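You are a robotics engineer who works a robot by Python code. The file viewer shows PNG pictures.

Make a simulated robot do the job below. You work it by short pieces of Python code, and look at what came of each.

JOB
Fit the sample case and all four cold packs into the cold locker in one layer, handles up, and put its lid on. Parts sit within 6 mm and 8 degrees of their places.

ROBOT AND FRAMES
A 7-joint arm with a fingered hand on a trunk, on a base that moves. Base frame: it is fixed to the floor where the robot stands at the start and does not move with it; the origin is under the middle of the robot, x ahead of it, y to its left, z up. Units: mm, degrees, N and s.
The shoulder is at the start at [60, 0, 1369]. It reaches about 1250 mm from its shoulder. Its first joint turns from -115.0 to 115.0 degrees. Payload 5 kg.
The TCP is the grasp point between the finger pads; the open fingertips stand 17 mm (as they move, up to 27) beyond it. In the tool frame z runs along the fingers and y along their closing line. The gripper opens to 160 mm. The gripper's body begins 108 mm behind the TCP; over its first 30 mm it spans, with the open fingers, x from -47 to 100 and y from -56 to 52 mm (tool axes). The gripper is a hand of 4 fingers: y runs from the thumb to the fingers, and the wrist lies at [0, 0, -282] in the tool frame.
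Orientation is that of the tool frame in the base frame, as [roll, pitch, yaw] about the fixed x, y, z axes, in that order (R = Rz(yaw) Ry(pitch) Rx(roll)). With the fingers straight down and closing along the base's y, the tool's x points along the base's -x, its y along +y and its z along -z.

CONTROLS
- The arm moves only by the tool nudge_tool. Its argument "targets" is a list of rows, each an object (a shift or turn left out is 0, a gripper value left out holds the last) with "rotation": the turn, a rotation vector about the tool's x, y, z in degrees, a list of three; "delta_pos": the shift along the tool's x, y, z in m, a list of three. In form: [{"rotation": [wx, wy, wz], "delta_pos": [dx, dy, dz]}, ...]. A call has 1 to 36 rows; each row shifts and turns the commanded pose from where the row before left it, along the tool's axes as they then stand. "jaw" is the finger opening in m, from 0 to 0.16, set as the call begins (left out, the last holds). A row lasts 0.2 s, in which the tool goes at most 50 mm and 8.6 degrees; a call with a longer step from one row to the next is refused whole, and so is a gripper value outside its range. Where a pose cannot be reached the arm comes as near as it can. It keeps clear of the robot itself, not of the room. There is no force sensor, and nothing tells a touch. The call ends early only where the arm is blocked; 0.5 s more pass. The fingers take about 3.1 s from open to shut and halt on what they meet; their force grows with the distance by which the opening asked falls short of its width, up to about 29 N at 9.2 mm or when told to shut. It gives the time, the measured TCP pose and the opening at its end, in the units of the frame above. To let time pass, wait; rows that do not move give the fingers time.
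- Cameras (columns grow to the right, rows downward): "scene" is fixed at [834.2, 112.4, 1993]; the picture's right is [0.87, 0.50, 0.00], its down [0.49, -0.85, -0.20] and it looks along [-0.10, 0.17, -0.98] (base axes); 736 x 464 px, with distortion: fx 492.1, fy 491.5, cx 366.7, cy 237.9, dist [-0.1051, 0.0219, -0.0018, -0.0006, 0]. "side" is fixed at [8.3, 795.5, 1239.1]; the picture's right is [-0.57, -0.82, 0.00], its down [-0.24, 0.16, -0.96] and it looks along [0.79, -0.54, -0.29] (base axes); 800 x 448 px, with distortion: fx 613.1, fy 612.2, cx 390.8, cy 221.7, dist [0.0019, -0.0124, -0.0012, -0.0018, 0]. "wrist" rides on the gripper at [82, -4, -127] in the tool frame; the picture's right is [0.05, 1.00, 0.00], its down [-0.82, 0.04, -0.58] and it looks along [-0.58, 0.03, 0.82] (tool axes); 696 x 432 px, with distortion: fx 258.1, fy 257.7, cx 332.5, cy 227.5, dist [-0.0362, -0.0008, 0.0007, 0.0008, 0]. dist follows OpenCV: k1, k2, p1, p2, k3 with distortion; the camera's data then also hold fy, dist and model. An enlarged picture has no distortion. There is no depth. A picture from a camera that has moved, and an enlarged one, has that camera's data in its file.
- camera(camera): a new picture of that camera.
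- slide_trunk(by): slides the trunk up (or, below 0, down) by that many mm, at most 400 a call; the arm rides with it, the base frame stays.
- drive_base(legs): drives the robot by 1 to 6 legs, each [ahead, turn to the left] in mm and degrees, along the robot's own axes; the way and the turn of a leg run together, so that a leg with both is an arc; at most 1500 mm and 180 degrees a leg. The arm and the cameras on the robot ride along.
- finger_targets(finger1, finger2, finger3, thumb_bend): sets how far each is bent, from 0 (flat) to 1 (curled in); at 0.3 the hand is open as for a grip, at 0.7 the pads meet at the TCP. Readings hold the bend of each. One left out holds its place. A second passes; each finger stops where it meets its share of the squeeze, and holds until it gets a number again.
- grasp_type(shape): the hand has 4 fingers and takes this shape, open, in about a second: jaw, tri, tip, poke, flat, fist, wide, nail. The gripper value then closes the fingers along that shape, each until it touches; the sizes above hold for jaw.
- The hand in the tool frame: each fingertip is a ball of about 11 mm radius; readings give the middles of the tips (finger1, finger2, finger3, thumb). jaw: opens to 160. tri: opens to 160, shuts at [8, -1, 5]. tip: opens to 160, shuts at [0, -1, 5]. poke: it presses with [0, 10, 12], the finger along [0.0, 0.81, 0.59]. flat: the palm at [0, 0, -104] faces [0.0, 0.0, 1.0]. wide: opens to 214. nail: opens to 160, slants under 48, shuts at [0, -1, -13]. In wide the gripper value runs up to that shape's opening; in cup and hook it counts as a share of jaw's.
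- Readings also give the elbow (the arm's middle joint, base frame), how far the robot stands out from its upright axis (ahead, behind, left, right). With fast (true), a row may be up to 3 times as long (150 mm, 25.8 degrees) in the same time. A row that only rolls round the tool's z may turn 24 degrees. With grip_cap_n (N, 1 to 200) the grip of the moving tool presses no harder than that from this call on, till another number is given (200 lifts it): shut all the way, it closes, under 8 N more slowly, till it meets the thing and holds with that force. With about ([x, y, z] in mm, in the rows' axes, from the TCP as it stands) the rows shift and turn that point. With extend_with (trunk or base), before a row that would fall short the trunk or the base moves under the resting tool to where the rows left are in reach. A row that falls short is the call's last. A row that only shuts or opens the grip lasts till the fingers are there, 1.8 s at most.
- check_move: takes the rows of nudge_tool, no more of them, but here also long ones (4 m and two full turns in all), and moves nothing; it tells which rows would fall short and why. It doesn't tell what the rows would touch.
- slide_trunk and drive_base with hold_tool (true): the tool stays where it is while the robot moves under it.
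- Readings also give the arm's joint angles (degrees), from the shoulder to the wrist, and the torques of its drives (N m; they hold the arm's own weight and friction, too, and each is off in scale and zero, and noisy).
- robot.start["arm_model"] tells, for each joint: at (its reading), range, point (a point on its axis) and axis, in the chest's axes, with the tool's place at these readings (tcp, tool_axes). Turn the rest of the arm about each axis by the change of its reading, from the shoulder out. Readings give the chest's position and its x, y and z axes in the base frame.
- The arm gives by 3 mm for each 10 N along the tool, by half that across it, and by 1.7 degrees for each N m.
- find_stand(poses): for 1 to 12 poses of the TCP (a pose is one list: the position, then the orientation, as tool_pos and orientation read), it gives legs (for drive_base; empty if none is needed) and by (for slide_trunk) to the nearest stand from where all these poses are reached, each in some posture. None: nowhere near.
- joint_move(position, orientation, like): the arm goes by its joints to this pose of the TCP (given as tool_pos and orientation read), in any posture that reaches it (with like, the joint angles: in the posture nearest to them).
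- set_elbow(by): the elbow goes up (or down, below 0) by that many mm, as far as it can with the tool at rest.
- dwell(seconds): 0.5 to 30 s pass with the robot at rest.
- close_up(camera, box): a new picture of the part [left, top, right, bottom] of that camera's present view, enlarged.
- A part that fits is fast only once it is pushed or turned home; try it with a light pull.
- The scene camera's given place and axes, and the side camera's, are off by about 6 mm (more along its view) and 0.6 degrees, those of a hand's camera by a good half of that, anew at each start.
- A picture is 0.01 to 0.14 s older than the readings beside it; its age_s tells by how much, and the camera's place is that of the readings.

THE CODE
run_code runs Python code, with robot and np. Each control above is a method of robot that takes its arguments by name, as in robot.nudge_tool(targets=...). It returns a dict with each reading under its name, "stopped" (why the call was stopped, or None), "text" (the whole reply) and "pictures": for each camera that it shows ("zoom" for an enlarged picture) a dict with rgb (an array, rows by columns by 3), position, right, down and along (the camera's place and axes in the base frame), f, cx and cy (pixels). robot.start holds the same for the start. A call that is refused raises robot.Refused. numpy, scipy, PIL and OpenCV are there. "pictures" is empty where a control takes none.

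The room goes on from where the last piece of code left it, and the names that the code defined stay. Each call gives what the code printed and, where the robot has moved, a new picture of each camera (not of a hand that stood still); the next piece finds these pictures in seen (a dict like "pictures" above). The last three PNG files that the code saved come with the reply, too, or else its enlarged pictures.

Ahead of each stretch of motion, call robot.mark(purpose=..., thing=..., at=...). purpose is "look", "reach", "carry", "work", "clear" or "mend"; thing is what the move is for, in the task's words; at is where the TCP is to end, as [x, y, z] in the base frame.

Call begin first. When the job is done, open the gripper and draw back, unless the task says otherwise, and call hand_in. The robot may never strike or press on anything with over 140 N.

Request:
begin()

```text
The code runs in /workdir/runs/start0.
time: 0.0
tool_pos: [580.7, -183.5, 1078.0]
orientation: [180.0, 0.0, 180.0]
opening: 159.8
shape: jaw
bend: [0.3, 0.3, 0.3, 0.3]
fingertips: [[30.2, 89.8, 6.4], [0.4, 90.3, 6.9], [-30.2, 89.9, 6.7], [0.2, -92.4, 4.2]]
joint angles: [19.5, 34.8, 0.0, 120.5, 0.0, 24.7, -109.5]
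joint torques: [0.34, -33.42, 0.57, -7.11, 0.28, 0.01, 0.1]
elbow: [360.1, -106.4, 1756.0]
trunk travel left (down, up): [-724.0, 266.0]
robot x, y, heading: [0.9, 0.5, -0.0]
stands out: [645.0, 310.0, 350.0, 350.0]
chest position: [-0.3, 0.9, 1372.9]
chest axes: [[1.0, 0.0, -0.0001], [0.0, 1.0, 0.0], [0.0001, 0.0, 1.0]]
at 0 s; pictures: scene, wrist, side
```

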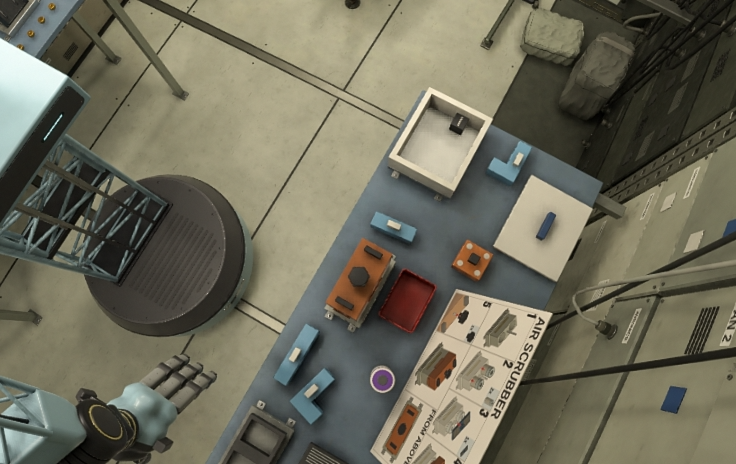

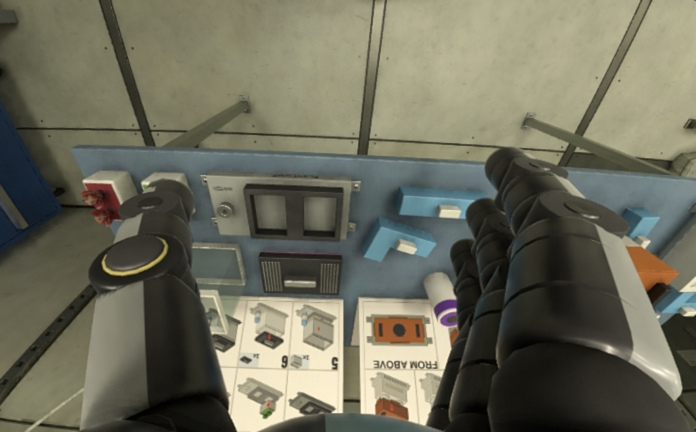

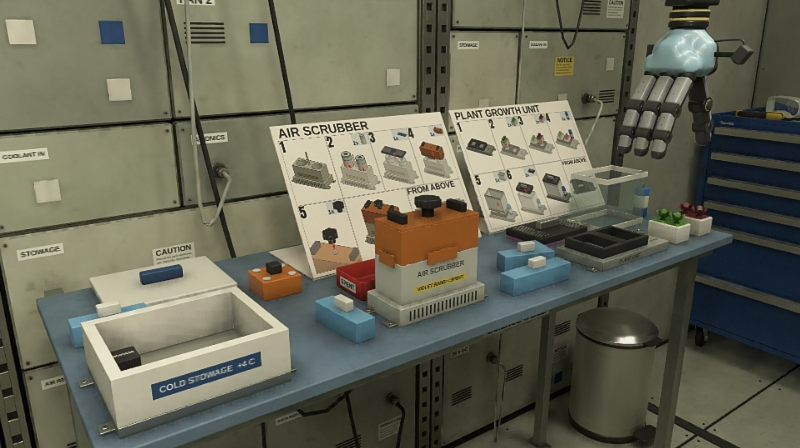

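```python
print(robot.start.keys())
print(robot.start['text'] if 'text' in robot.start else '')
print(robot.start['arm_model'])
for k,v in robot.start['pictures'].items():
    print(k,{a:b for a,b in v.items() if a!='rgb'})
from PIL import Image
r=robot.close_up(camera='scene',box=[375,75,555,205])
z=r['pictures']['zoom']; print({a:b for a,b in z.items() if a!='rgb'}, z['rgb'].shape)
Z1=z
```

```text
dict_keys(['stopped', 'text', 'time', 'tool_pos', 'orientation', 'opening', 'shape', 'bend', 'fingertips', 'joint angles', 'joint torques', 'elbow', 'trunk travel left (down, up)', 'robot x, y, heading', 'stands out', 'chest position', 'chest axes', 'pictures', 'arm_model'])
time: 0.0
tool_pos: [580.7, -183.5, 1078.0]
orientation: [180.0, 0.0, 180.0]
opening: 159.8
shape: jaw
bend: [0.3, 0.3, 0.3, 0.3]
fingertips: [[30.2, 89.8, 6.4], [0.4, 90.3, 6.9], [-30.2, 89.9, 6.7], [0.2, -92.4, 4.2]]
joint angles: [19.5, 34.8, 0.0, 120.5, 0.0, 24.7, -109.5]
joint torques: [0.34, -33.42, 0.57, -7.11, 0.28, 0.01, 0.1]
elbow: [360.1, -106.4, 1756.0]
trunk travel left (down, up): [-724.0, 266.0]
robot x, y, heading: [0.9, 0.5, -0.0]
stands out: [645.0, 310.0, 350.0, 350.0]
chest position: [-0.3, 0.9, 1372.9]
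chest axes: [[1.0, 0.0, -0.0001], [0.0, 1.0, 0.0], [0.0001, 0.0, 1.0]]
{'at': [19.49, 34.77, 0.04, 120.48, -0.01, 24.71, -109.46], 'range': [[-112.0, 112.0], [-18.0, 155.0], [-147.0, 147.0], [2.0, 147.0], [-164.0, 164.0], [-115.0, 115.0], [-172.0, 172.0]], 'point': [[59.9, 0.0, -103.9], [59.9, 0.0, -3.9], [140.4, -28.5, 119.1], [361.7, -106.8, 381.5], [456.9, -140.4, 265.7], [580.6, -184.0, -18.9], [580.7, -184.0, -88.9]], 'axis': [[0.0001, 0.0, -1.0], [0.3337, 0.9427, 0.0], [0.5376, -0.1903, 0.8215], [0.3332, 0.9429, 0.0004], [0.3948, -0.1392, -0.9082], [0.3331, 0.9429, 0.0003], [0.0006, 0.0001, -1.0]], 'slides': [False, False, False, False, False, False, False], 'tcp': [580.8, -184.0, -300.6], 'tool_axes': [[-1.0, -0.0001, -0.0006], [-0.0001, 1.0, 0.0001], [0.0006, 0.0001, -1.0]]}
scene {'position': array([ 834.2,  112.4, 1993. ]), 'right': array([0.8678, 0.4969, 0.    ]), 'down': array([ 0.4867, -0.85  , -0.2016]), 'along': array([-0.1002,  0.175 , -0.9795]), 'f': 492.1, 'cx': 366.7, 'cy': 237.9, 'fy': 491.5, 'dist': array([-0.1051,  0.0219, -0.0018, -0.0006,  0.    ]), 'model': 'radial', 'age_s': 0.087}
wrist {'position': array([ 498.6, -187.6, 1203.5]), 'right': array([-0.0523,  0.9987,  0.0014]), 'down': array([0.8151, 0.0419, 0.5778]), 'along': array([ 0.5769,  0.0313, -0.8162]), 'f': 258.1, 'cx': 332.5, 'cy': 227.5, 'fy': 257.7, 'dist': array([-0.0362, -0.0008,  0.0007,  0.0008,  0.    ]), 'model': 'radial', 'age_s': 0.023}
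side {'position': array([   8.3,  795.5, 1239.1]), 'right': array([-0.5686, -0.8226,  0.    ]), 'down': array([-0.2352,  0.1626, -0.9582]), 'along': array([ 0.7883, -0.5449, -0.286 ]), 'f': 613.1, 'cx': 390.8, 'cy': 221.7, 'fy': 612.2, 'dist': array([ 0.0019, -0.0124, -0.0012, -0.0018,  0.    ]), 'model': 'radial', 'age_s': 0.083}
{'position': array([ 834.2,  112.4, 1993. ]), 'right': array([0.8678, 0.4969, 0.    ]), 'down': array([ 0.4867, -0.85  , -0.2016]), 'along': array([-0.1002,  0.175 , -0.9795]), 'f': 1688.8, 'cx': 21.7, 'cy': 573.8, 'age_s': 0.087} (461, 736, 3)
at 0 s; pictures: 002_zoom.png
```

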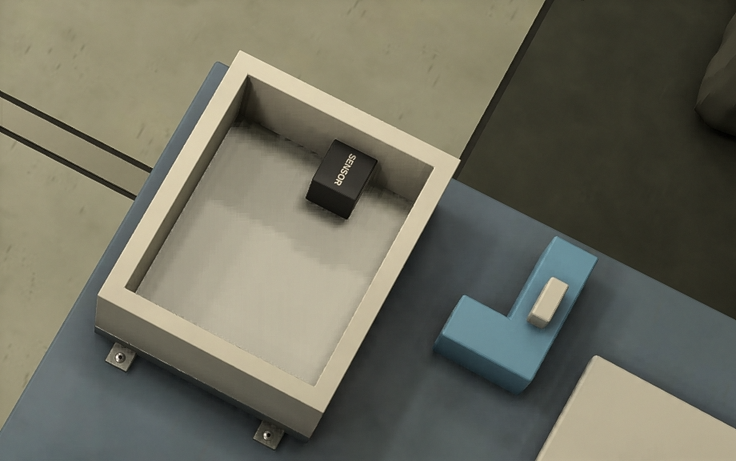

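```python
def zoom(cam,box):
    r=robot.close_up(camera=cam,box=box)
    return r['pictures']['zoom']
Z2=zoom('scene',[440,160,620,290])
Z3=zoom('scene',[255,315,405,430])
Z4=zoom('scene',[350,190,510,300])
```

```text
at 0 s; pictures: 003_zoom.png, 004_zoom.png, 005_zoom.png
```

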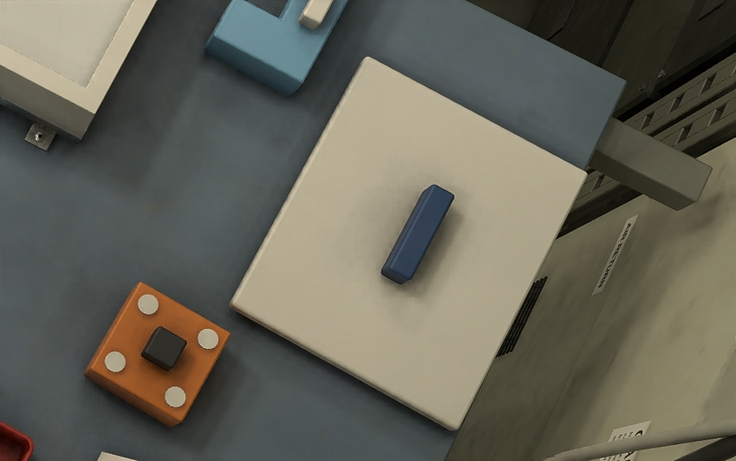

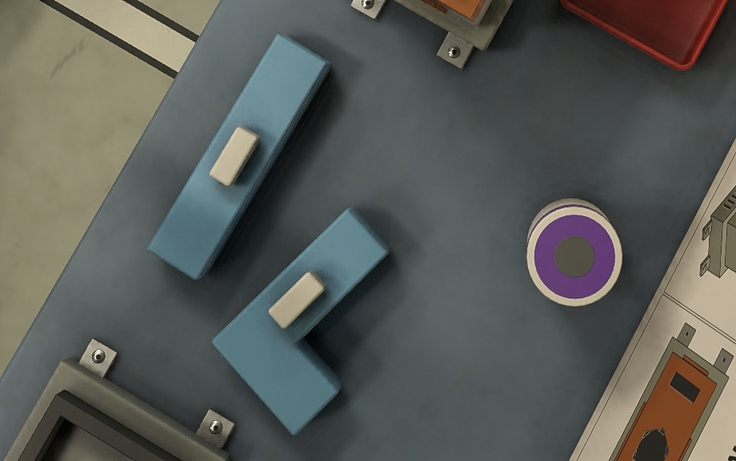

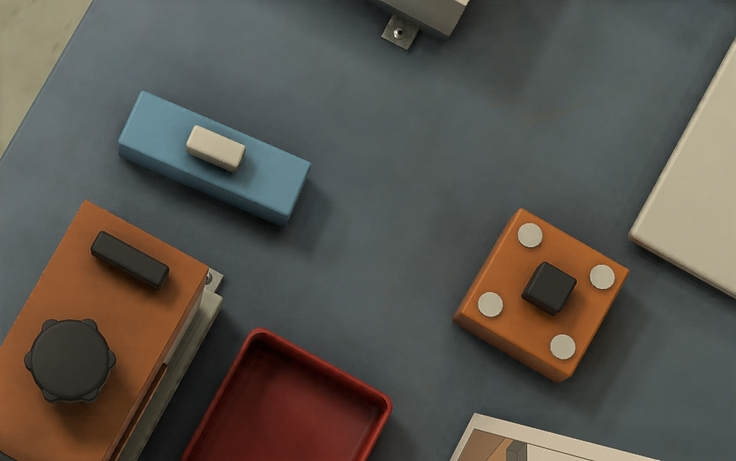

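```python
S1=zoom('side',[40,240,320,440])
S2=zoom('side',[230,240,410,360])
S3=zoom('side',[470,220,610,310])
```

```text
at 0 s; pictures: 006_zoom.png, 007_zoom.png, 008_zoom.png
```

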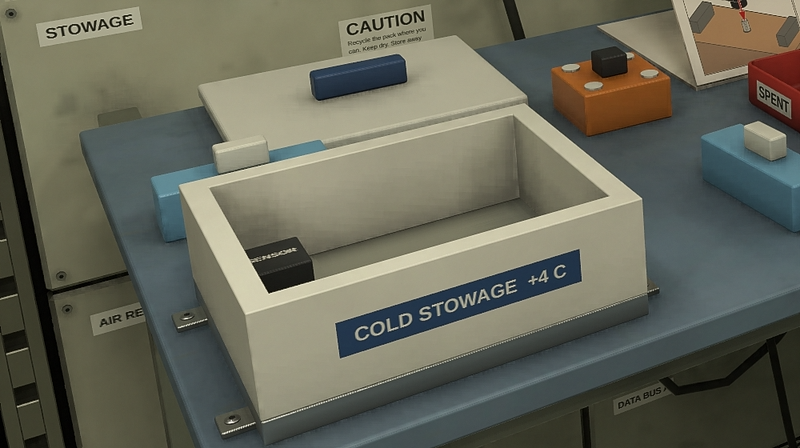

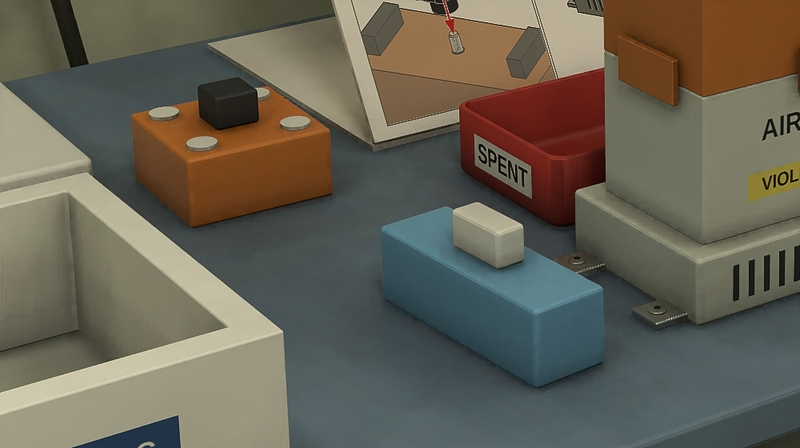

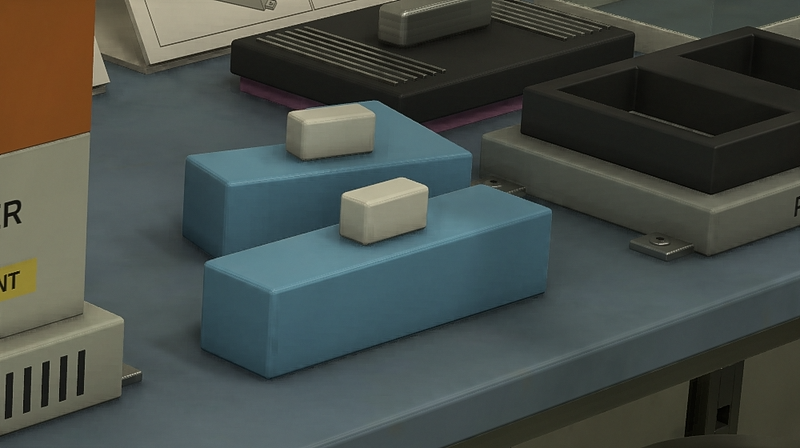

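```python
import cv2
from scipy.spatial.transform import Rotation as Rot
np.set_printoptions(precision=1,suppress=True,linewidth=150)
def ray(c,uv):
    u,v=uv
    if 'dist' in c and c['dist'] is not None:
        K=np.array([[c['f'],0,c['cx']],[0,c.get('fy',c['f']),c['cy']],[0,0,1]])
        x,y=cv2.undistortPoints(np.array([[[u,v]]],float),K,np.array(c['dist'],float))[0,0]
    else:
        x=(u-c['cx'])/c['f']; y=(v-c['cy'])/c['f']
    d=x*np.array(c['right'])+y*np.array(c['down'])+np.array(c['along'])
    return np.array(c['position'],float),d/np.linalg.norm(d)
def proj(c,P):
    P=np.atleast_2d(np.array(P,float))-c['position']
    X=np.stack([P@c['right'],P@c['down'],P@c['along']],1)
    if 'dist' in c and c['dist'] is not None:
        K=np.array([[c['f'],0,c['cx']],[0,c.get('fy',c['f']),c['cy']],[0,0,1]])
        return cv2.projectPoints(X,np.zeros(3),np.zeros(3),K,np.array(c['dist'],float))[0][:,0]
    return np.stack([c['cx']+c['f']*X[:,0]/X[:,2],c['cy']+c['f']*X[:,1]/X[:,2]],1)
def tri(*obs):
    A=np.zeros((3,3));b=np.zeros(3);rs=[]
    for c,uv in obs:
        o,d=ray(c,uv);M=np.eye(3)-np.outer(d,d);A+=M;b+=M@o;rs.append((o,M))
    p=np.linalg.solve(A,b)
    return p,[round(float(np.linalg.norm(M@(p-o))),1) for o,M in rs]
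def onz(c,uv,z):
    o,d=ray(c,uv);return o+d*(z-o[2])/d[2]
for n,a,b in [('-x+y',(240,51),(246,314)),('+x+y',(460,158),(179,185)),('+x-y',(322,411),(524,104)),('-x-y',(98,294),(642,198)),
              ('i-x+y',(248,74),(269,293)),('i+x+y',(434,166),(210,187)),('i+x-y',(315,386),(514,115)),('i-x-y',(124,287),(610,196))]:
    print(n,*tri((Z1,a),(S1,b)))
print('case')
for a,b in [((520,208),(191,163)),((629,269),(132,115)),((456,315),(331,126))]:
    print(*tri((Z4,a),(S2,b)))
print('I3')
for a,b in [((143,91),(534,314)),((311,163),(381,227)),((119,141),(603,286))]:
    print(*tri((Z4,a),(S2,b)))
print('I4')
for a,b in [((279,34),(272,292)),((328,63),(204,263)),((148,249),(551,209))]:
    print(*tri((Z3,a),(S3,b)))
print('La')
for a,b in [((349,208),(225,185)),((389,250),(185,157)),((213,342),(472,152))]:
    print(*tri((Z3,a),(S3,b)))
print('lid')
for a,b in [((588,172),(198,85)),((458,428),(457,36)),((231,302),(527,96))]:
    print(*tri((Z2,a),(S1,b)))
print('bolts')
print(*tri((Z4,(399,32)),(S1,(654,285))))
```

```text
-x+y [665.5 714.4 885.5] [4.4, 4.4]
+x+y [838.9 717.7 886.1] [5.2, 5.2]
+x-y [840.6 506.5 885.6] [4.3, 4.3]
-x-y [666.5 503.7 886.9] [4.6, 4.6]
i-x+y [679.  701.  886.1] [4.5, 4.5]
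i+x+y [825.7 703.3 886.1] [5.2, 5.2]
i+x-y [827.8 519.2 885.5] [5.2, 5.2]
i-x-y [679.7 517.3 886.6] [4.4, 4.4]
case
[925.1 428.4 843.4] [5.3, 5.3]
[995.7 427.7 844. ] [5.1, 5.1]
[922.9 356.7 845.4] [3.1, 3.1]
I3
[702.4 381.9 844.3] [4.4, 4.4]
[808.2 392.5 845.1] [4.4, 4.4]
[705.1 348.5 846.1] [4.7, 4.7]
I4
[693.7  69.6 845.3] [4.0, 4.0]
[727.6  69.3 845. ] [4.3, 4.3]
[691.6 -73.6 845.9] [3.6, 3.6]
La
[781.6   4.3 844.8] [3.6, 3.6]
[813.6  -5.  844.9] [4.2, 4.2]
[751.6 -99.  845.9] [3.8, 3.8]
lid
[1167.2  661.1  827.8] [6.0, 6.0]
[1164.9  450.   826.7] [5.9, 5.9]
[988.9 451.8 828.6] [4.8, 4.8]
bolts
[794.7 478.7 771.3] [41.1, 41.1]
at 0 s; pictures: none, as the robot has not moved
```

```python
for a,b in [((377,160),(296,236)),]:
    pass
print('sensor',tri((Z1,(354,201)),(S1,(296,236))),tri((Z1,(313,179)),(S1,(313,260))))
def norm(c):
    mx=min(x for x,y in c);my=min(y for x,y in c);return tuple((x-mx,y-my) for x,y in c)
def rots(c):
    out=[];seen_=set()
    for k in range(4):
        n=norm(c)
        if frozenset(n) not in seen_: seen_.add(frozenset(n));out.append((k,n))
        c=[(-y,x) for x,y in c]
    return out
PCS={'4':[(0,0),(0,1),(0,2),(0,3)],'3':[(0,0),(1,0),(2,0)],'O':[(0,0),(0,1),(1,0),(1,1)],
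     'L':[(0,0),(0,1),(0,2),(1,0)],'J':[(1,0),(1,1),(1,2),(0,0)]}
sols=[]
def rec(g,left,pl):
    if not left: sols.append((dict(g),list(pl)));return
    p=left[0]
    for k,c in rots(PCS[p]):
        for x in range(4):
            for y in range(5):
                cc=[(x+a,y+b) for a,b in c]
                if all(0<=a<4 and 0<=b<5 and (a,b) not in g for a,b in cc):
                    g2=dict(g);g2.update({q:p for q in cc});rec(g2,left[1:],pl+[(p,k*90,cc)])
rec({(2,4):'#'},list('4LJO3'),[])
for g,pl in sols:
    for y in range(4,-1,-1): print(' '.join(g[(x,y)] for x in range(4)))
    print([(p,k) for p,k,c in pl]);print()
H1=zoom('side',[590,0,790,170])
H2=zoom('scene',[60,335,240,464])
W0=zoom('wrist',[340,160,500,280])
```

```text
sensor (array([788.1, 666.3, 859.2]), [4.2, 4.2]) (array([754.3, 665.8, 859.1]), [5.1, 5.1])
J J # 4
J O O 4
J O O 4
L L L 4
L 3 3 3
[('4', 0), ('L', 270), ('J', 180), ('O', 0), ('3', 0)]
at 0 s; pictures: 009_zoom.png, 010_zoom.png, 011_zoom.png
```

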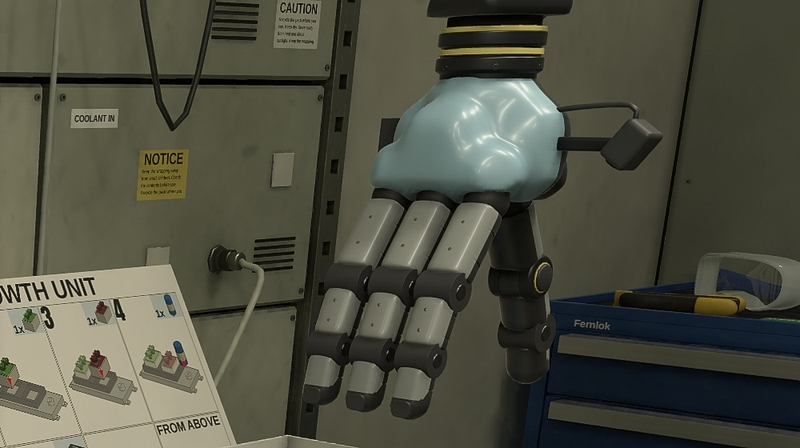

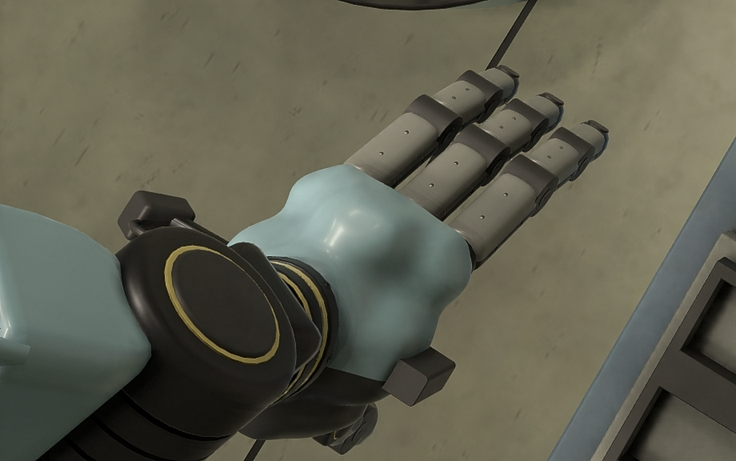

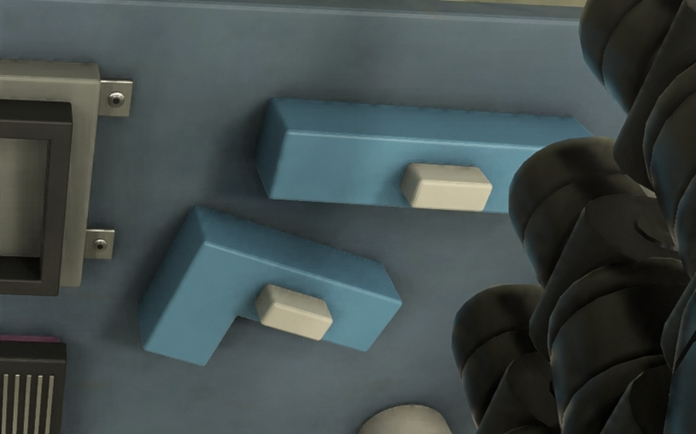

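```python
def zoom_at(cam,P,w=None,c=None):
    c=c or CUR[cam]
    H,W=c['rgb'].shape[:2]
    w=w or W/6; h=w*H/W
    u,v=proj(c,P)[0]
    l=int(round(min(max(u-w/2,0),W-w))); t=int(round(min(max(v-h/2,0),H-h)))
    return zoom(cam,[l,t,int(l+round(w)),int(t+round(h))])
CUR=dict(robot.start['pictures'])
ZS={}
ZS['lockA']=zoom_at('scene',[753,665,870]); ZS['lockB']=zoom_at('scene',[753,545,860]); ZS['J']=zoom_at('scene',[925,660,840])
```

```text
at 0 s; pictures: 012_zoom.png, 013_zoom.png, 014_zoom.png
```

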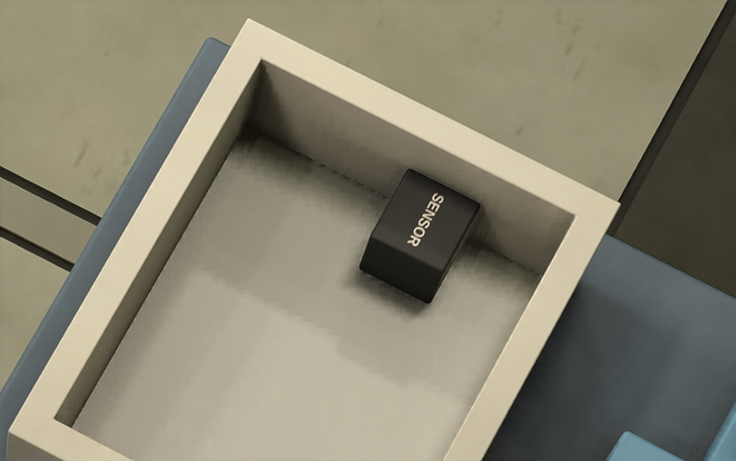

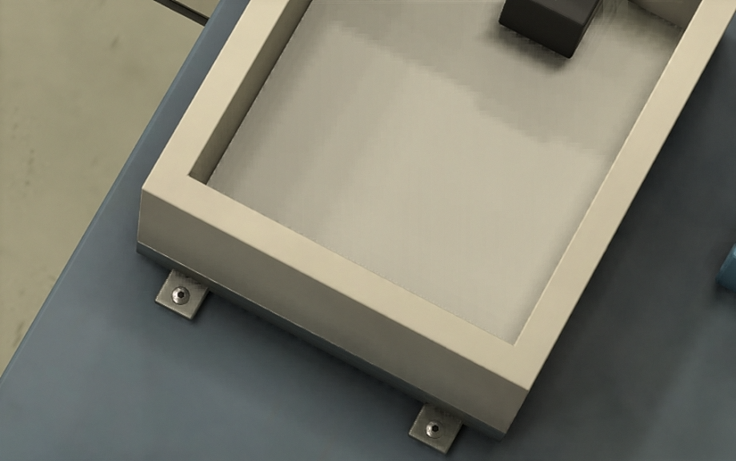

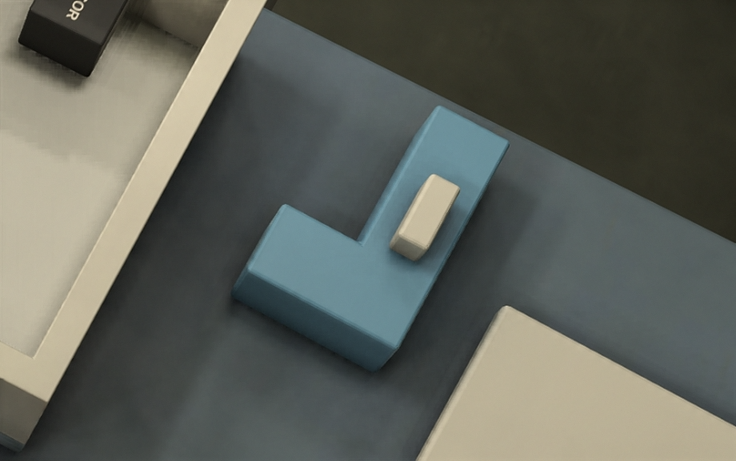

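```python
ZS['I3']=zoom_at('scene',[755,370,840]); ZS['O']=zoom_at('scene',[960,392,840]); ZS['I4']=zoom_at('scene',[745,-15,840]); 
ZS['lidA']=zoom_at('scene',[1077,600,830]); ZS['lidB']=zoom_at('scene',[1077,500,830])
ZD={}
ZD['I4']=zoom_at('side',[740,-15,840]); ZD['I3']=zoom_at('side',[755,370,840]); ZD['O']=zoom_at('side',[960,392,840])
ZD['lock']=zoom('side',[60,270,320,416])
ZD['lid']=zoom('side',[80,235,250,330])
ZD['J']=zoom('side',[55,280,188,355])
ZW={}
ZW['a']=zoom('wrist',[350,170,490,270])
ZW['b']=zoom('wrist',[580,180,696,320])
ZW['c']=zoom('wrist',[190,160,370,300])
```

```text
at 0 s; pictures: 026_zoom.png, 027_zoom.png, 028_zoom.png
```

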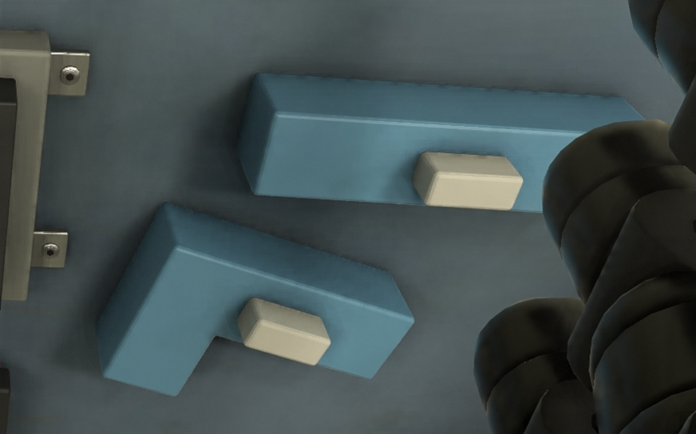

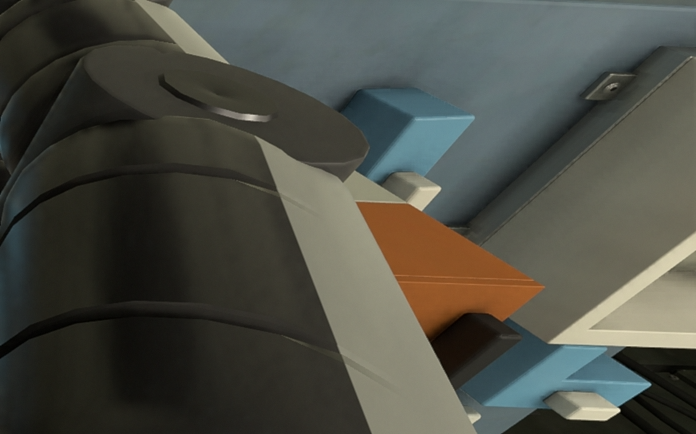

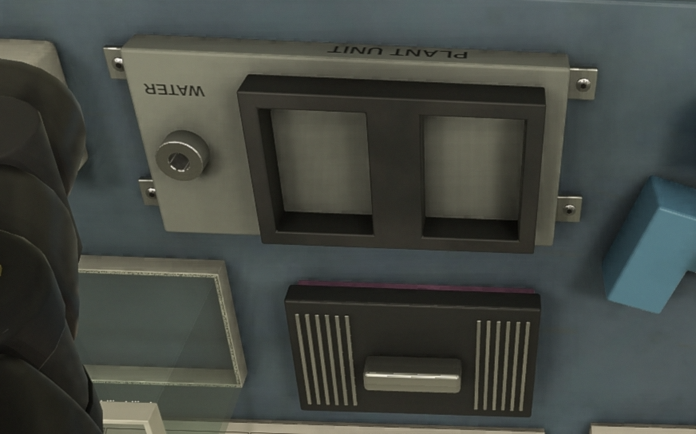

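```python
from scipy.optimize import least_squares
from scipy.ndimage import map_coordinates, gaussian_filter
from PIL import ImageDraw
def RPY(o): return Rot.from_euler('xyz',o,degrees=True).as_matrix()
# parameters
PR=dict(zt=809.,c=36.,g=1.,h=36.,hl=32.,hw=16.,hh=18.,ko=22.,r=2.,rh=2.,
 lock_x=753.,lock_y=610.,lock_a=1.,lix=147.5,liy=184.5,lw=13.5,lh=77.,lf=14.,sh=36.,
 lid_x=1077.,lid_y=556.,lid_a=-0.6,ldx=176.,ldy=211.,ldh=18.,ldt=10.,dl=80.,dw=20.,dh=20.,
 I4_x=709.5,I4_y=-2.,I4_a=89.2,I3_x=756.5,I3_y=370.5,I3_a=5.7,O_x=959.5,O_y=392.,O_a=-1.,
 L_x=782.,L_y=-52.,L_a=-16.,J_x=930.,J_y=660.,J_a=0.)
for cam in ('scene','side','wrist'):
    for i in range(6): PR[f'{cam}{i}']=0.
def rect(a,b,x=0,y=0): return [(x-a/2,y-b/2),(x+a/2,y-b/2),(x+a/2,y+b/2),(x-a/2,y+b/2)]
def prisms(n,p):
    # local frame: origin under the handle's middle, at the bottom; list of (poly ccw, z0, z1, r, skipbottom)
    c,g,h=p['c'],p['g'],p['h']; e=c/2-g
    if n=='I4': return [(rect(4*c-2*g,2*e),0,h,p['r'],0),(rect(p['hl'],p['hw']),h-3,h+p['hh'],p['rh'],1)]
    if n=='I3': return [(rect(3*c-2*g,2*e),0,h,p['r'],0),(rect(p['hl'],p['hw']),h-3,h+p['hh'],p['rh'],1)]
    if n=='O': return [(rect(2*c-2*g,2*c-2*g),0,h,p['r'],0),(rect(p['ko'],p['ko']),h-3,h+p['hh'],p['rh'],1)]
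    if n=='L': return [([(-e,-c-e),(c+e,-c-e),(c+e,-c+e),(e,-c+e),(e,c+e),(-e,c+e)],0,h,p['r'],0),(rect(p['hw'],p['hl']),h-3,h+p['hh'],p['rh'],1)]
    if n=='J': return [([(e,-c-e),(e,c+e),(-e,c+e),(-e,-c+e),(-c-e,-c+e),(-c-e,-c-e)],0,h,p['r'],0),(rect(p['hw'],p['hl']),h-3,h+p['hh'],p['rh'],1)]
    if n=='lid': return [(rect(p['ldx'],p['ldy']),p['ldh']-p['ldt'],p['ldh'],p['r'],0),(rect(p['dw'],p['dl']),p['ldh']-3,p['ldh']+p['dh'],3.,1)]
    if n=='lock':
        return [(rect(p['lix']+2*p['lw'],p['liy']+2*p['lw']),0,p['lh'],0,1),(rect(p['lix'],p['liy'])[::-1],p['lf'],p['lh'],0,0),
                (rect(2*e,2*e,c/2,2*c),p['lf'],p['lf']+p['sh'],p['r'],0)]
def pose(n,p):
    R=RPY([p.get(n+'_r',0),p.get(n+'_p',0),p[n+'_a']]); return R,np.array([p[n+'_x'],p[n+'_y'],p.get(n+'_z',p['zt'])])
def edges(kind,p):
    E=[]
    for k,(poly,z0,z1,r,sb) in enumerate(prisms(kind,p)):
        m=len(poly);N=[]
        for i in range(m):
            a=np.array(poly[i]);b=np.array(poly[(i+1)%m]);d=(b-a)/np.linalg.norm(b-a);N.append(np.array([d[1],-d[0],0]))
        for i in range(m):
            a=poly[i];b=poly[(i+1)%m]
            E.append((np.array([*a,z1]),np.array([*b,z1]),N[i],np.array([0,0,1.]),r,k,'t'))
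            if not sb: E.append((np.array([*a,z0]),np.array([*b,z0]),N[i],np.array([0,0,-1.]),r,k,'b'))
            cv=np.cross(N[i-1],N[i])[2]>0
            if cv: E.append((np.array([*a,z0+(3 if sb else 0)]),np.array([*a,z1]),N[i-1],N[i],r,k,'v'))
    return E
def kind(n): return n.split('.')[0]
def camfix(v,p):
    c=v['c'];nm=v['cam']
    A=np.stack([c['right'],c['down'],c['along']],1)
    U,_,Vt=np.linalg.svd(A);A=U@Vt
    t=np.array([p[f'{nm}{i}'] for i in range(3)]);w=np.array([p[f'{nm}{i}'] for i in range(3,6)])
    s=v.get('st')
    if s is not None and f'{s}0' in p:
        t=t+np.array([p[f'{s}{i}'] for i in range(3)]);w=w+np.array([p[f'{s}{i}'] for i in range(3,6)])
    A2=A@Rot.from_rotvec(np.radians(w)).as_matrix()
    o=dict(c);o.update(position=np.array(c['position'])+A@t,right=A2[:,0],down=A2[:,1],along=A2[:,2]);return o
def epts(e,R,t,C,s):
    a,b,n1,n2,r,k,ty=e
    P=(a[None]+(b-a)[None]*s[:,None]-r*(n1+n2))@R.T+t
    if r>0:
        d=R@(b-a);n=np.cross(P-C,d);n/=np.linalg.norm(n,axis=1)[:,None]
        n*=np.sign(n@(R@(n1+n2)))[:,None];P=P+r*n
    return P
def boxes(n,p):
    out=[];kd=kind(n)
    for k,(poly,z0,z1,r,sb) in enumerate(prisms(kd,p)):
        q=np.array(poly)
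        if kd=='lock' and k==0:
            a,b,w=p['lix']/2,p['liy']/2,p['lw']
            out+=[((-a-w,-b-w,0),(-a,b+w,z1)),((a,-b-w,0),(a+w,b+w,z1)),((-a-w,-b-w,0),(a+w,-b,z1)),((-a-w,b,0),(a+w,b+w,z1)),((-a,-b,0),(a,b,p['lf']))]
        elif kd=='lock' and k==1: pass
        elif len(q)==6:
            e=p['c']/2-p['g'];c=p['c']
            out+=[((-e,-c-e,z0),(e,c+e,z1)),((q[:,0].min(),-c-e,z0),(q[:,0].max(),-c+e,z1))]
        else: out.append(((*q.min(0),z0),(*q.max(0),z1)))
    return out
def occluded(P,C,objs,p):
    occ=np.zeros(len(P),bool)
    for n in objs:
        R,t=pose(n,p);Pl=(P-t)@R;Cl=(C-t)@R;D=Cl-Pl;D/=np.linalg.norm(D,axis=1)[:,None];D[np.abs(D)<1e-9]=1e-9
        for lo,hi in boxes(n,p):
            lo=np.array(lo)+0.3;hi=np.array(hi)-0.3
            t1=(lo-Pl)/D;t2=(hi-Pl)/D
            tn=np.minimum(t1,t2).max(1);tf=np.maximum(t1,t2).min(1)
            occ|=(tf>tn+0.01)&(tf>4)&((tn>2.5)|(tf-np.maximum(tn,0)>6))
    return occ
def prep(v):
    if 'lab' not in v:
        lab=cv2.cvtColor(v['c']['rgb'].astype(np.float32)/255,cv2.COLOR_RGB2Lab)
        lab[...,1:]*=1.5
        v['lab']=np.stack([gaussian_filter(lab[...,i],0.8) for i in range(3)],-1)
    return v['lab']
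def search(v,p,rng,thr=1.2,step=3.):
    c=camfix(v,p);C=c['position'];lab=prep(v);H,W=lab.shape[:2];M=[]
    for n in v['objs']:
        R,t=pose(n,p);kd=kind(n)
        for i,e in enumerate(edges(kd,p)):
            a,b,n1,n2,r,k,ty=e;L=np.linalg.norm(b-a)
            mid=R@((a+b)/2)+t;vd=(C-mid)/np.linalg.norm(C-mid);f1=vd@(R@n1);f2=vd@(R@n2)
            if kd=='lock' and k<2:
                if ty=='b':
                    if f1<0.1: continue
                elif max(f1,f2)<0: continue
            elif f1*f2>=0: continue
            if v.get('skip') and v['skip'](n,k,ty): continue
            m=3.+r*0.5
            if L<2*m+1: continue
            st=step*(0.5 if L<35 else 1)
            s=np.linspace(m/L,1-m/L,max(2,int((L-2*m)/st)+1))
            P=epts(e,R,t,C,s);ok=~occluded(P,C,v.get('occ',v['objs']),p)&((P-C)@c['along']>20)
            uv=proj(c,P);uv2=proj(c,P+R@(b-a)/L*0.5);tg=uv2-uv;tg/=np.linalg.norm(tg,axis=1)[:,None];nn=np.stack([-tg[:,1],tg[:,0]],1)
            dist=np.linalg.norm(P-C,axis=1);sc=c['f']/dist
            S=[];Q=[];Nn=[];Sc=[]
            for j in np.where(ok)[0]:
                w=max(2.5,rng*sc[j])
                if not(w+3<uv[j,0]<W-w-4 and w+3<uv[j,1]<H-w-4): continue
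                if v.get('mask') is not None and v['mask'][int(uv[j,1]),int(uv[j,0])]: continue
                o=np.arange(-w-1,w+1.01,0.5)
                pts=uv[j][None,None]+o[:,None,None]*nn[j][None,None]+np.array([-2,-1,0,1,2])[None,:,None]*tg[j][None,None]
                prof=np.stack([map_coordinates(lab[...,ch],[pts[...,1],pts[...,0]],order=1,mode='nearest').mean(1) for ch in range(3)],1)
                gr=np.linalg.norm(prof[2:]-prof[:-2],axis=1);oo=o[1:-1]
                q=np.argmax(gr*(1-0.3*(oo/w)**2))
                if q in(0,len(gr)-1) or gr[q]<thr: continue
                while 0<q<len(gr)-1 and max(gr[q-1],gr[q+1])>gr[q]: q+=1 if gr[q+1]>gr[q-1] else -1
                if q in(0,len(gr)-1): continue
                dq=0.5*(gr[q-1]-gr[q+1])/(gr[q-1]-2*gr[q]+gr[q+1]-1e-9)
                S.append(s[j]);Q.append(uv[j]+(oo[q]+0.5*dq)*nn[j]);Nn.append(nn[j]);Sc.append(sc[j])
            if S: M.append((n,i,np.array(S),np.array(Q),np.array(Nn),np.array(Sc),0.4 if ty=='b' else 1.))
    v['M']=M
def vres(v,p,cache):
    c=camfix(v,p);Ps=[]
    if not v['M']: return np.zeros(0)
    for n,i,S,Q,Nn,Sc,w in v['M']:
        if n not in cache: cache[n]=pose(n,p)
        if ('E',kind(n)) not in cache: cache['E',kind(n)]=edges(kind(n),p)
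        Ps.append(epts(cache['E',kind(n)][i],*cache[n],c['position'],S))
    uv=proj(c,np.concatenate(Ps));Q=np.concatenate([m[3] for m in v['M']]);Nn=np.concatenate([m[4] for m in v['M']])
    Sc=np.concatenate([m[5] for m in v['M']]);w=np.concatenate([np.full(len(m[2]),m[6]) for m in v['M']])
    return ((uv-Q)*Nn).sum(1)/np.minimum(Sc,4.)*w
PRI={}
for cam,s in (('scene',1),('side',1),('wrist',0.6)):
    for i in range(6): PRI[f'{cam}{i}']=(0.,s*([3.5,3.5,6,0.35,0.35,0.35][i]))
def fit(views,p,free,rngs=(3,1.5,1.),extra=None,pri=None,verbose=True,fs=0.3):
    p=dict(p);pri={**PRI,**(pri or {})}
    for rng in rngs:
        if rng:
            for v in views: search(v,p,rng)
        x0=np.array([p[k] for k in free]);f_s=max(fs,rng/4)
        def F(x):
            q=dict(p);q.update(zip(free,x));cache={}
            r=np.concatenate([vres(v,q,cache) for v in views]+[np.zeros(0)])
            r=np.sign(r)*f_s*np.sqrt(np.log1p((r/f_s)**2))/0.8
            pr=[(q[k]-pri[k][0])/pri[k][1] if k in pri else (q[k]-p[k])/20 for k in free]
            return np.concatenate([r,pr]+([extra(q)] if extra else []))
        s=least_squares(F,x0,diff_step=None,x_scale='jac',max_nfev=12)
        p.update(zip(free,map(float,s.x)))
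    sd=np.sqrt(np.diag(np.linalg.pinv(s.jac.T@s.jac)))
    if verbose:
        print(' '.join(f'{k}={p[k]:.2f}({d:.2f})' for k,d in zip(free,sd)))
        print('med|res|',[(len(r),round(float(np.median(np.abs(r))),2)) for r in (vres(v,p,{}) for v in views) if len(r)])
    return p
def draw(v,p,objs=None,pts=True,sc=1):
    c=camfix(v,p);im=Image.fromarray(v['c']['rgb']);im=im.resize((im.width*sc,im.height*sc),Image.LANCZOS);d=ImageDraw.Draw(im)
    for n in objs or v['objs']:
        R,t=pose(n,p)
        for a,b,*_ in edges(kind(n),p):
            s=np.linspace(0,1,30);P=(a[None]+(b-a)[None]*s[:,None])@R.T+t
            ok=~occluded(P,c['position'],v.get('occ',v['objs']),p)&((P-c['position'])@c['along']>20);uv=(proj(c,P)+0.5)*sc-0.5
            for j in range(29):
                if ok[j] and ok[j+1] and np.abs(uv[j:j+2]).max()<5000: d.line([tuple(uv[j]),tuple(uv[j+1])],fill=(255,255,0))
    if pts:
        for m in v.get('M',[]):
            for q in m[3]:
                q=(q+0.5)*sc-0.5;d.ellipse([q[0]-1,q[1]-1,q[0]+1,q[1]+1],fill=(255,0,0))
    return im
def sheet(ims,name,cols=2):
    w=max(i.width for i in ims);h=max(i.height for i in ims);rows=(len(ims)+cols-1)//cols
    S=Image.new('RGB',(w*cols,h*rows))
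    for k,i in enumerate(ims): S.paste(i,((k%cols)*w,(k//cols)*h))
    S.save(name)
# point correspondences for a first calibration
OBS=[[('scene',Z1,a),('side',S1,b)] for a,b in [((240,51),(246,314)),((460,158),(179,185)),((322,411),(524,104)),((98,294),(642,198)),((248,74),(269,293)),((434,166),(210,187)),((315,386),(514,115)),((124,287),(610,196))]]
OBS+=[[('scene',Z4,a),('side',S2,b)] for a,b in [((520,208),(191,163)),((629,269),(132,115)),((143,91),(534,314)),((311,163),(381,227)),((119,141),(603,286))]]
OBS+=[[('scene',Z3,(279,34)),('side',S3,(272,292))],[('scene',Z3,(328,63)),('side',S3,(204,263))],[('scene',Z3,(148,249)),('side',S3,(551,209)),('wrist',ZW['a'],(275,114))],
 [('scene',Z3,(349,208)),('side',S3,(225,185)),('wrist',ZW['a'],(414,319))],[('scene',Z3,(389,250)),('side',S3,(185,157)),('wrist',ZW['a'],(372,379))],[('scene',Z3,(213,342)),('side',S3,(472,152)),('wrist',ZW['a'],(176,246))],
 [('scene',Z3,(98,356)),('wrist',ZW['a'],(70,75)),('side',S3,(660,238))],[('scene',Z3,(215,427)),('wrist',ZW['a'],(50,252)),('side',S3,(494,182))],
 [('scene',Z1,(98,294)),('side',S1,(642,198))],[('scene',Z1,(322,411)),('side',S1,(524,104)),('wrist',ZW['b'],(550,344))],[('scene',Z1,(315,386)),('side',S1,(514,115)),('wrist',ZW['b'],(589,330))],
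 [('scene',Z1,(120,357)),('side',S1,(654,285)),('wrist',ZW['b'],(611,88))]]
camk=[f'{c}{i}' for c in ('scene','side','wrist') for i in range(6)]
def F(x):
    q=dict(PR);q.update(zip(camk,x));r=[];zz=[]
    for ob in OBS:
        cs=[(camfix(dict(c=c,cam=n),q),uv) for n,c,uv in ob];P,_=tri(*cs);zz.append(P[2])
        for c,uv in cs:
            o,d=ray(c,uv);r+=list((P-o)-d*(d@(P-o)))
    zz=np.array(zz);r+=list((zz[:8]-zz[:8].mean())*0.7)+list((zz[8:19]-zz[8:19].mean())*0.7)
    return np.concatenate([np.array(r)/0.6,[x[i]/PRI[k][1] for i,k in enumerate(camk)]])
s=least_squares(F,np.zeros(18));PR.update(zip(camk,s.x));print(np.round(s.x,2).tolist())
for ob in OBS: print(*tri(*[(camfix(dict(c=c,cam=n),PR),uv) for n,c,uv in ob]))
```

```text
[-1.6, -1.0, 5.28, 0.21, -0.68, 0.26, -1.63, -2.07, -1.64, 0.27, 0.34, 0.37, -0.62, 0.17, 1.11, 0.07, -0.08, -0.37]
[654.1 709.1 896.3] [0.5, 0.5]
[825.2 710.9 897.3] [0.1, 0.1]
[827.1 502.6 896.5] [0.5, 0.5]
[655.4 501.  896.9] [0.3, 0.3]
[667.4 695.9 896.8] [0.4, 0.4]
[812.3 696.8 897.2] [0.1, 0.1]
[814.5 515.1 896.3] [0.3, 0.3]
[668.4 514.4 896.7] [0.4, 0.4]
[909.8 425.  855.5] [0.3, 0.3]
[979.1 423.8 856.6] [0.1, 0.1]
[690.5 380.2 855. ] [0.5, 0.5]
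[794.8 390.1 856.4] [0.4, 0.4]
[693.2 347.1 856.7] [0.1, 0.1]
[681.4  70.8 855.6] [0.2, 0.2]
[714.8  70.4 855.6] [0.2, 0.2]
[678.8 -71.  856.1] [0.3, 0.2, 0.2]
[768.    5.7 855.3] [0.2, 0.5, 0.4]
[799.6  -3.3 856.1] [0.5, 0.5, 0.2]
[737.7 -96.4 856.2] [0.4, 0.3, 0.5]
[ 681.5 -141.3  828.3] [0.2, 0.2, 0.3]
[ 761.8 -140.8  828.4] [0.4, 0.5, 0.3]
[655.4 501.  896.9] [0.3, 0.3]
[827.2 502.5 896.5] [0.5, 0.5, 0.1]
[814.1 515.3 896.3] [0.6, 0.3, 0.5]
[680.2 488.6 827.4] [2.8, 3.1, 0.6]
at 0 s; pictures: none, as the robot has not moved
```

```python
PR.update(zt=821.,c=35.5,h=35.,lock_x=740.5,lock_y=605.8,lock_a=0.5,lix=145.5,liy=181.5,lw=13.,lh=75.5)
def sc_pt(c,uv,z): return onz(camfix(dict(c=c,cam='scene'),PR),uv,z)[:2]
def setpose(n,pa,pb,la,lb):
    la=np.array(la,float);lb=np.array(lb,float)
    a=np.arctan2(*(pb-pa)[::-1])-np.arctan2(*(lb-la)[::-1]);R=np.array([[np.cos(a),-np.sin(a)],[np.sin(a),np.cos(a)]])
    t=(pa+pb)/2-R@((la+lb)/2);PR.update({n+'_x':t[0],n+'_y':t[1],n+'_a':(np.degrees(a)+180)%360-180});print(n,t,PR[n+'_a'])
e=16.75;c_=35.5
setpose('I4',sc_pt(Z3,(148,249),856),sc_pt(Z3,(328,63),856),(-70,e),(70,-e))
setpose('I3',sc_pt(Z4,(119,141),856),sc_pt(Z4,(311,163),856),(-52,-e),(52,e))
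setpose('O',sc_pt(Z4,(456,315),856),sc_pt(Z4,(629,269),856),(-34.5,-34.5),(34.5,34.5))
setpose('L',sc_pt(Z3,(213,342),856),sc_pt(Z3,(389,250),856),(-e,-52),(e,52))
setpose('J',sc_pt(ZS['J'],(248,271),856),sc_pt(ZS['J'],(509,143),856),(-52,-52),(e,52))
setpose('lid',sc_pt(Z2,(231,302),839),sc_pt(Z2,(588,172),839),(-86,-104),(86,104))
PR.update(ldx=173,ldy=208)
ALL=['lock','lid','I4','I3','O','L','J']
V0=[dict(c=c,cam='scene',objs=o,occ=ALL) for c,o in [(ZS['lockA'],['lock']),(ZS['lockB'],['lock']),(ZS['J'],['J']),(ZS['I3'],['I3']),(ZS['O'],['O']),(ZS['I4'],['I4','L']),(Z2,['lid'])]]
V0+=[dict(c=c,cam='side',objs=o,occ=ALL) for c,o in [(ZD['I4'],['I4','L']),(ZD['I3'],['I3']),(ZD['O'],['O']),(ZD['lock'],['lock']),(ZD['lid'],['lid']),(ZD['J'],['J'])]]
m=np.zeros(ZW['a']['rgb'].shape[:2],bool);m[110:,535:]=True
m2=np.ones(ZW['b']['rgb'].shape[:2],bool);m2[:350,555:]=False;m2[60:195,375:480]=False;m2[350:,520:]=False
V0+=[dict(c=ZW['a'],cam='wrist',objs=['I4','L'],mask=m),dict(c=ZW['b'],cam='wrist',objs=['lock','I3','J'],occ=ALL,mask=m2)]
posek=[f'{n}_{k}' for n in ALL for k in 'xya']
dimk='zt c g h hl hw hh ko lix liy lw lh lf sh ldx ldy ldh ldt dl dw dh'.split()
import time;t0=time.time()
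PR=fit(V0,PR,posek+dimk+camk,rngs=(4,2.5,1.5,1.))
print(time.time()-t0)
sheet([draw(v,PR) for v in V0[:6]],'a.png');sheet([draw(v,PR) for v in V0[6:12]],'b.png');sheet([draw(v,PR) for v in V0[12:]],'c.png')
```

```text
I4 [696.9  -0.4] 89.1156788762043
I3 [743.8 368.5] 4.93819497378928
O [943.1 388.5] -0.4958394946676776
L [768.9 -49.6] -15.556481359943547
J [926.9 660.1] -0.27614255857682224
lid [1060.   550.9] -0.8087183734591292
lock_x=741.75(2.27) lock_y=607.89(2.78) lock_a=0.40(0.13) lid_x=1062.22(2.84) lid_y=551.88(2.94) lid_a=-0.85(0.14) I4_x=696.62(2.00) I4_y=0.51(1.72) I4_a=89.02(0.16) I3_x=744.74(2.10) I3_y=370.08(2.16) I3_a=5.48(0.21) O_x=945.49(2.47) O_y=391.57(2.40) O_a=-1.70(0.26) L_x=768.82(2.12) L_y=-49.55(1.80) L_a=-16.65(0.18) J_x=928.74(2.62) J_y=663.27(3.11) J_a=-0.63(0.17) zt=822.66(2.67) c=36.11(0.14) g=0.62(0.05) h=33.40(0.21) hl=32.03(0.20) hw=13.87(0.15) hh=17.13(0.11) ko=21.98(0.21) lix=146.10(0.56) liy=182.20(0.70) lw=13.78(0.07) lh=73.08(0.33) lf=14.16(0.33) sh=33.53(0.36) ldx=172.83(0.71) ldy=209.15(0.85) ldh=18.29(0.27) ldt=12.45(0.95) dl=70.01(0.39) dw=17.77(0.31) dh=21.22(0.23) scene0=-2.43(2.21) scene1=-1.68(2.08) scene2=4.02(3.50) scene3=0.23(0.05) scene4=-0.55(0.07) scene5=0.31(0.12) side0=-1.68(2.53) side1=-2.00(2.25) side2=-4.37(3.86) side3=0.24(0.03) side4=0.28(0.12) side5=0.35(0.04) wrist0=-0.89(1.84) wrist1=0.53(1.74) wrist2=2.81(2.39) wrist3=0.21(0.05) wrist4=0.08(0.08) wrist5=-0.20(0.10)
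med|res| [(499, 0.06), (387, 0.06), (205, 0.07), (167, 0.05), (152, 0.04), (298, 0.04), (297, 0.05), (307, 0.05), (156, 0.04), (142, 0.06), (604, 0.07), (201, 0.03), (102, 0.05), (326, 0.06), (244, 0.18)]
87.83327841758728
at 0 s; pictures: a.png, b.png, c.png
```

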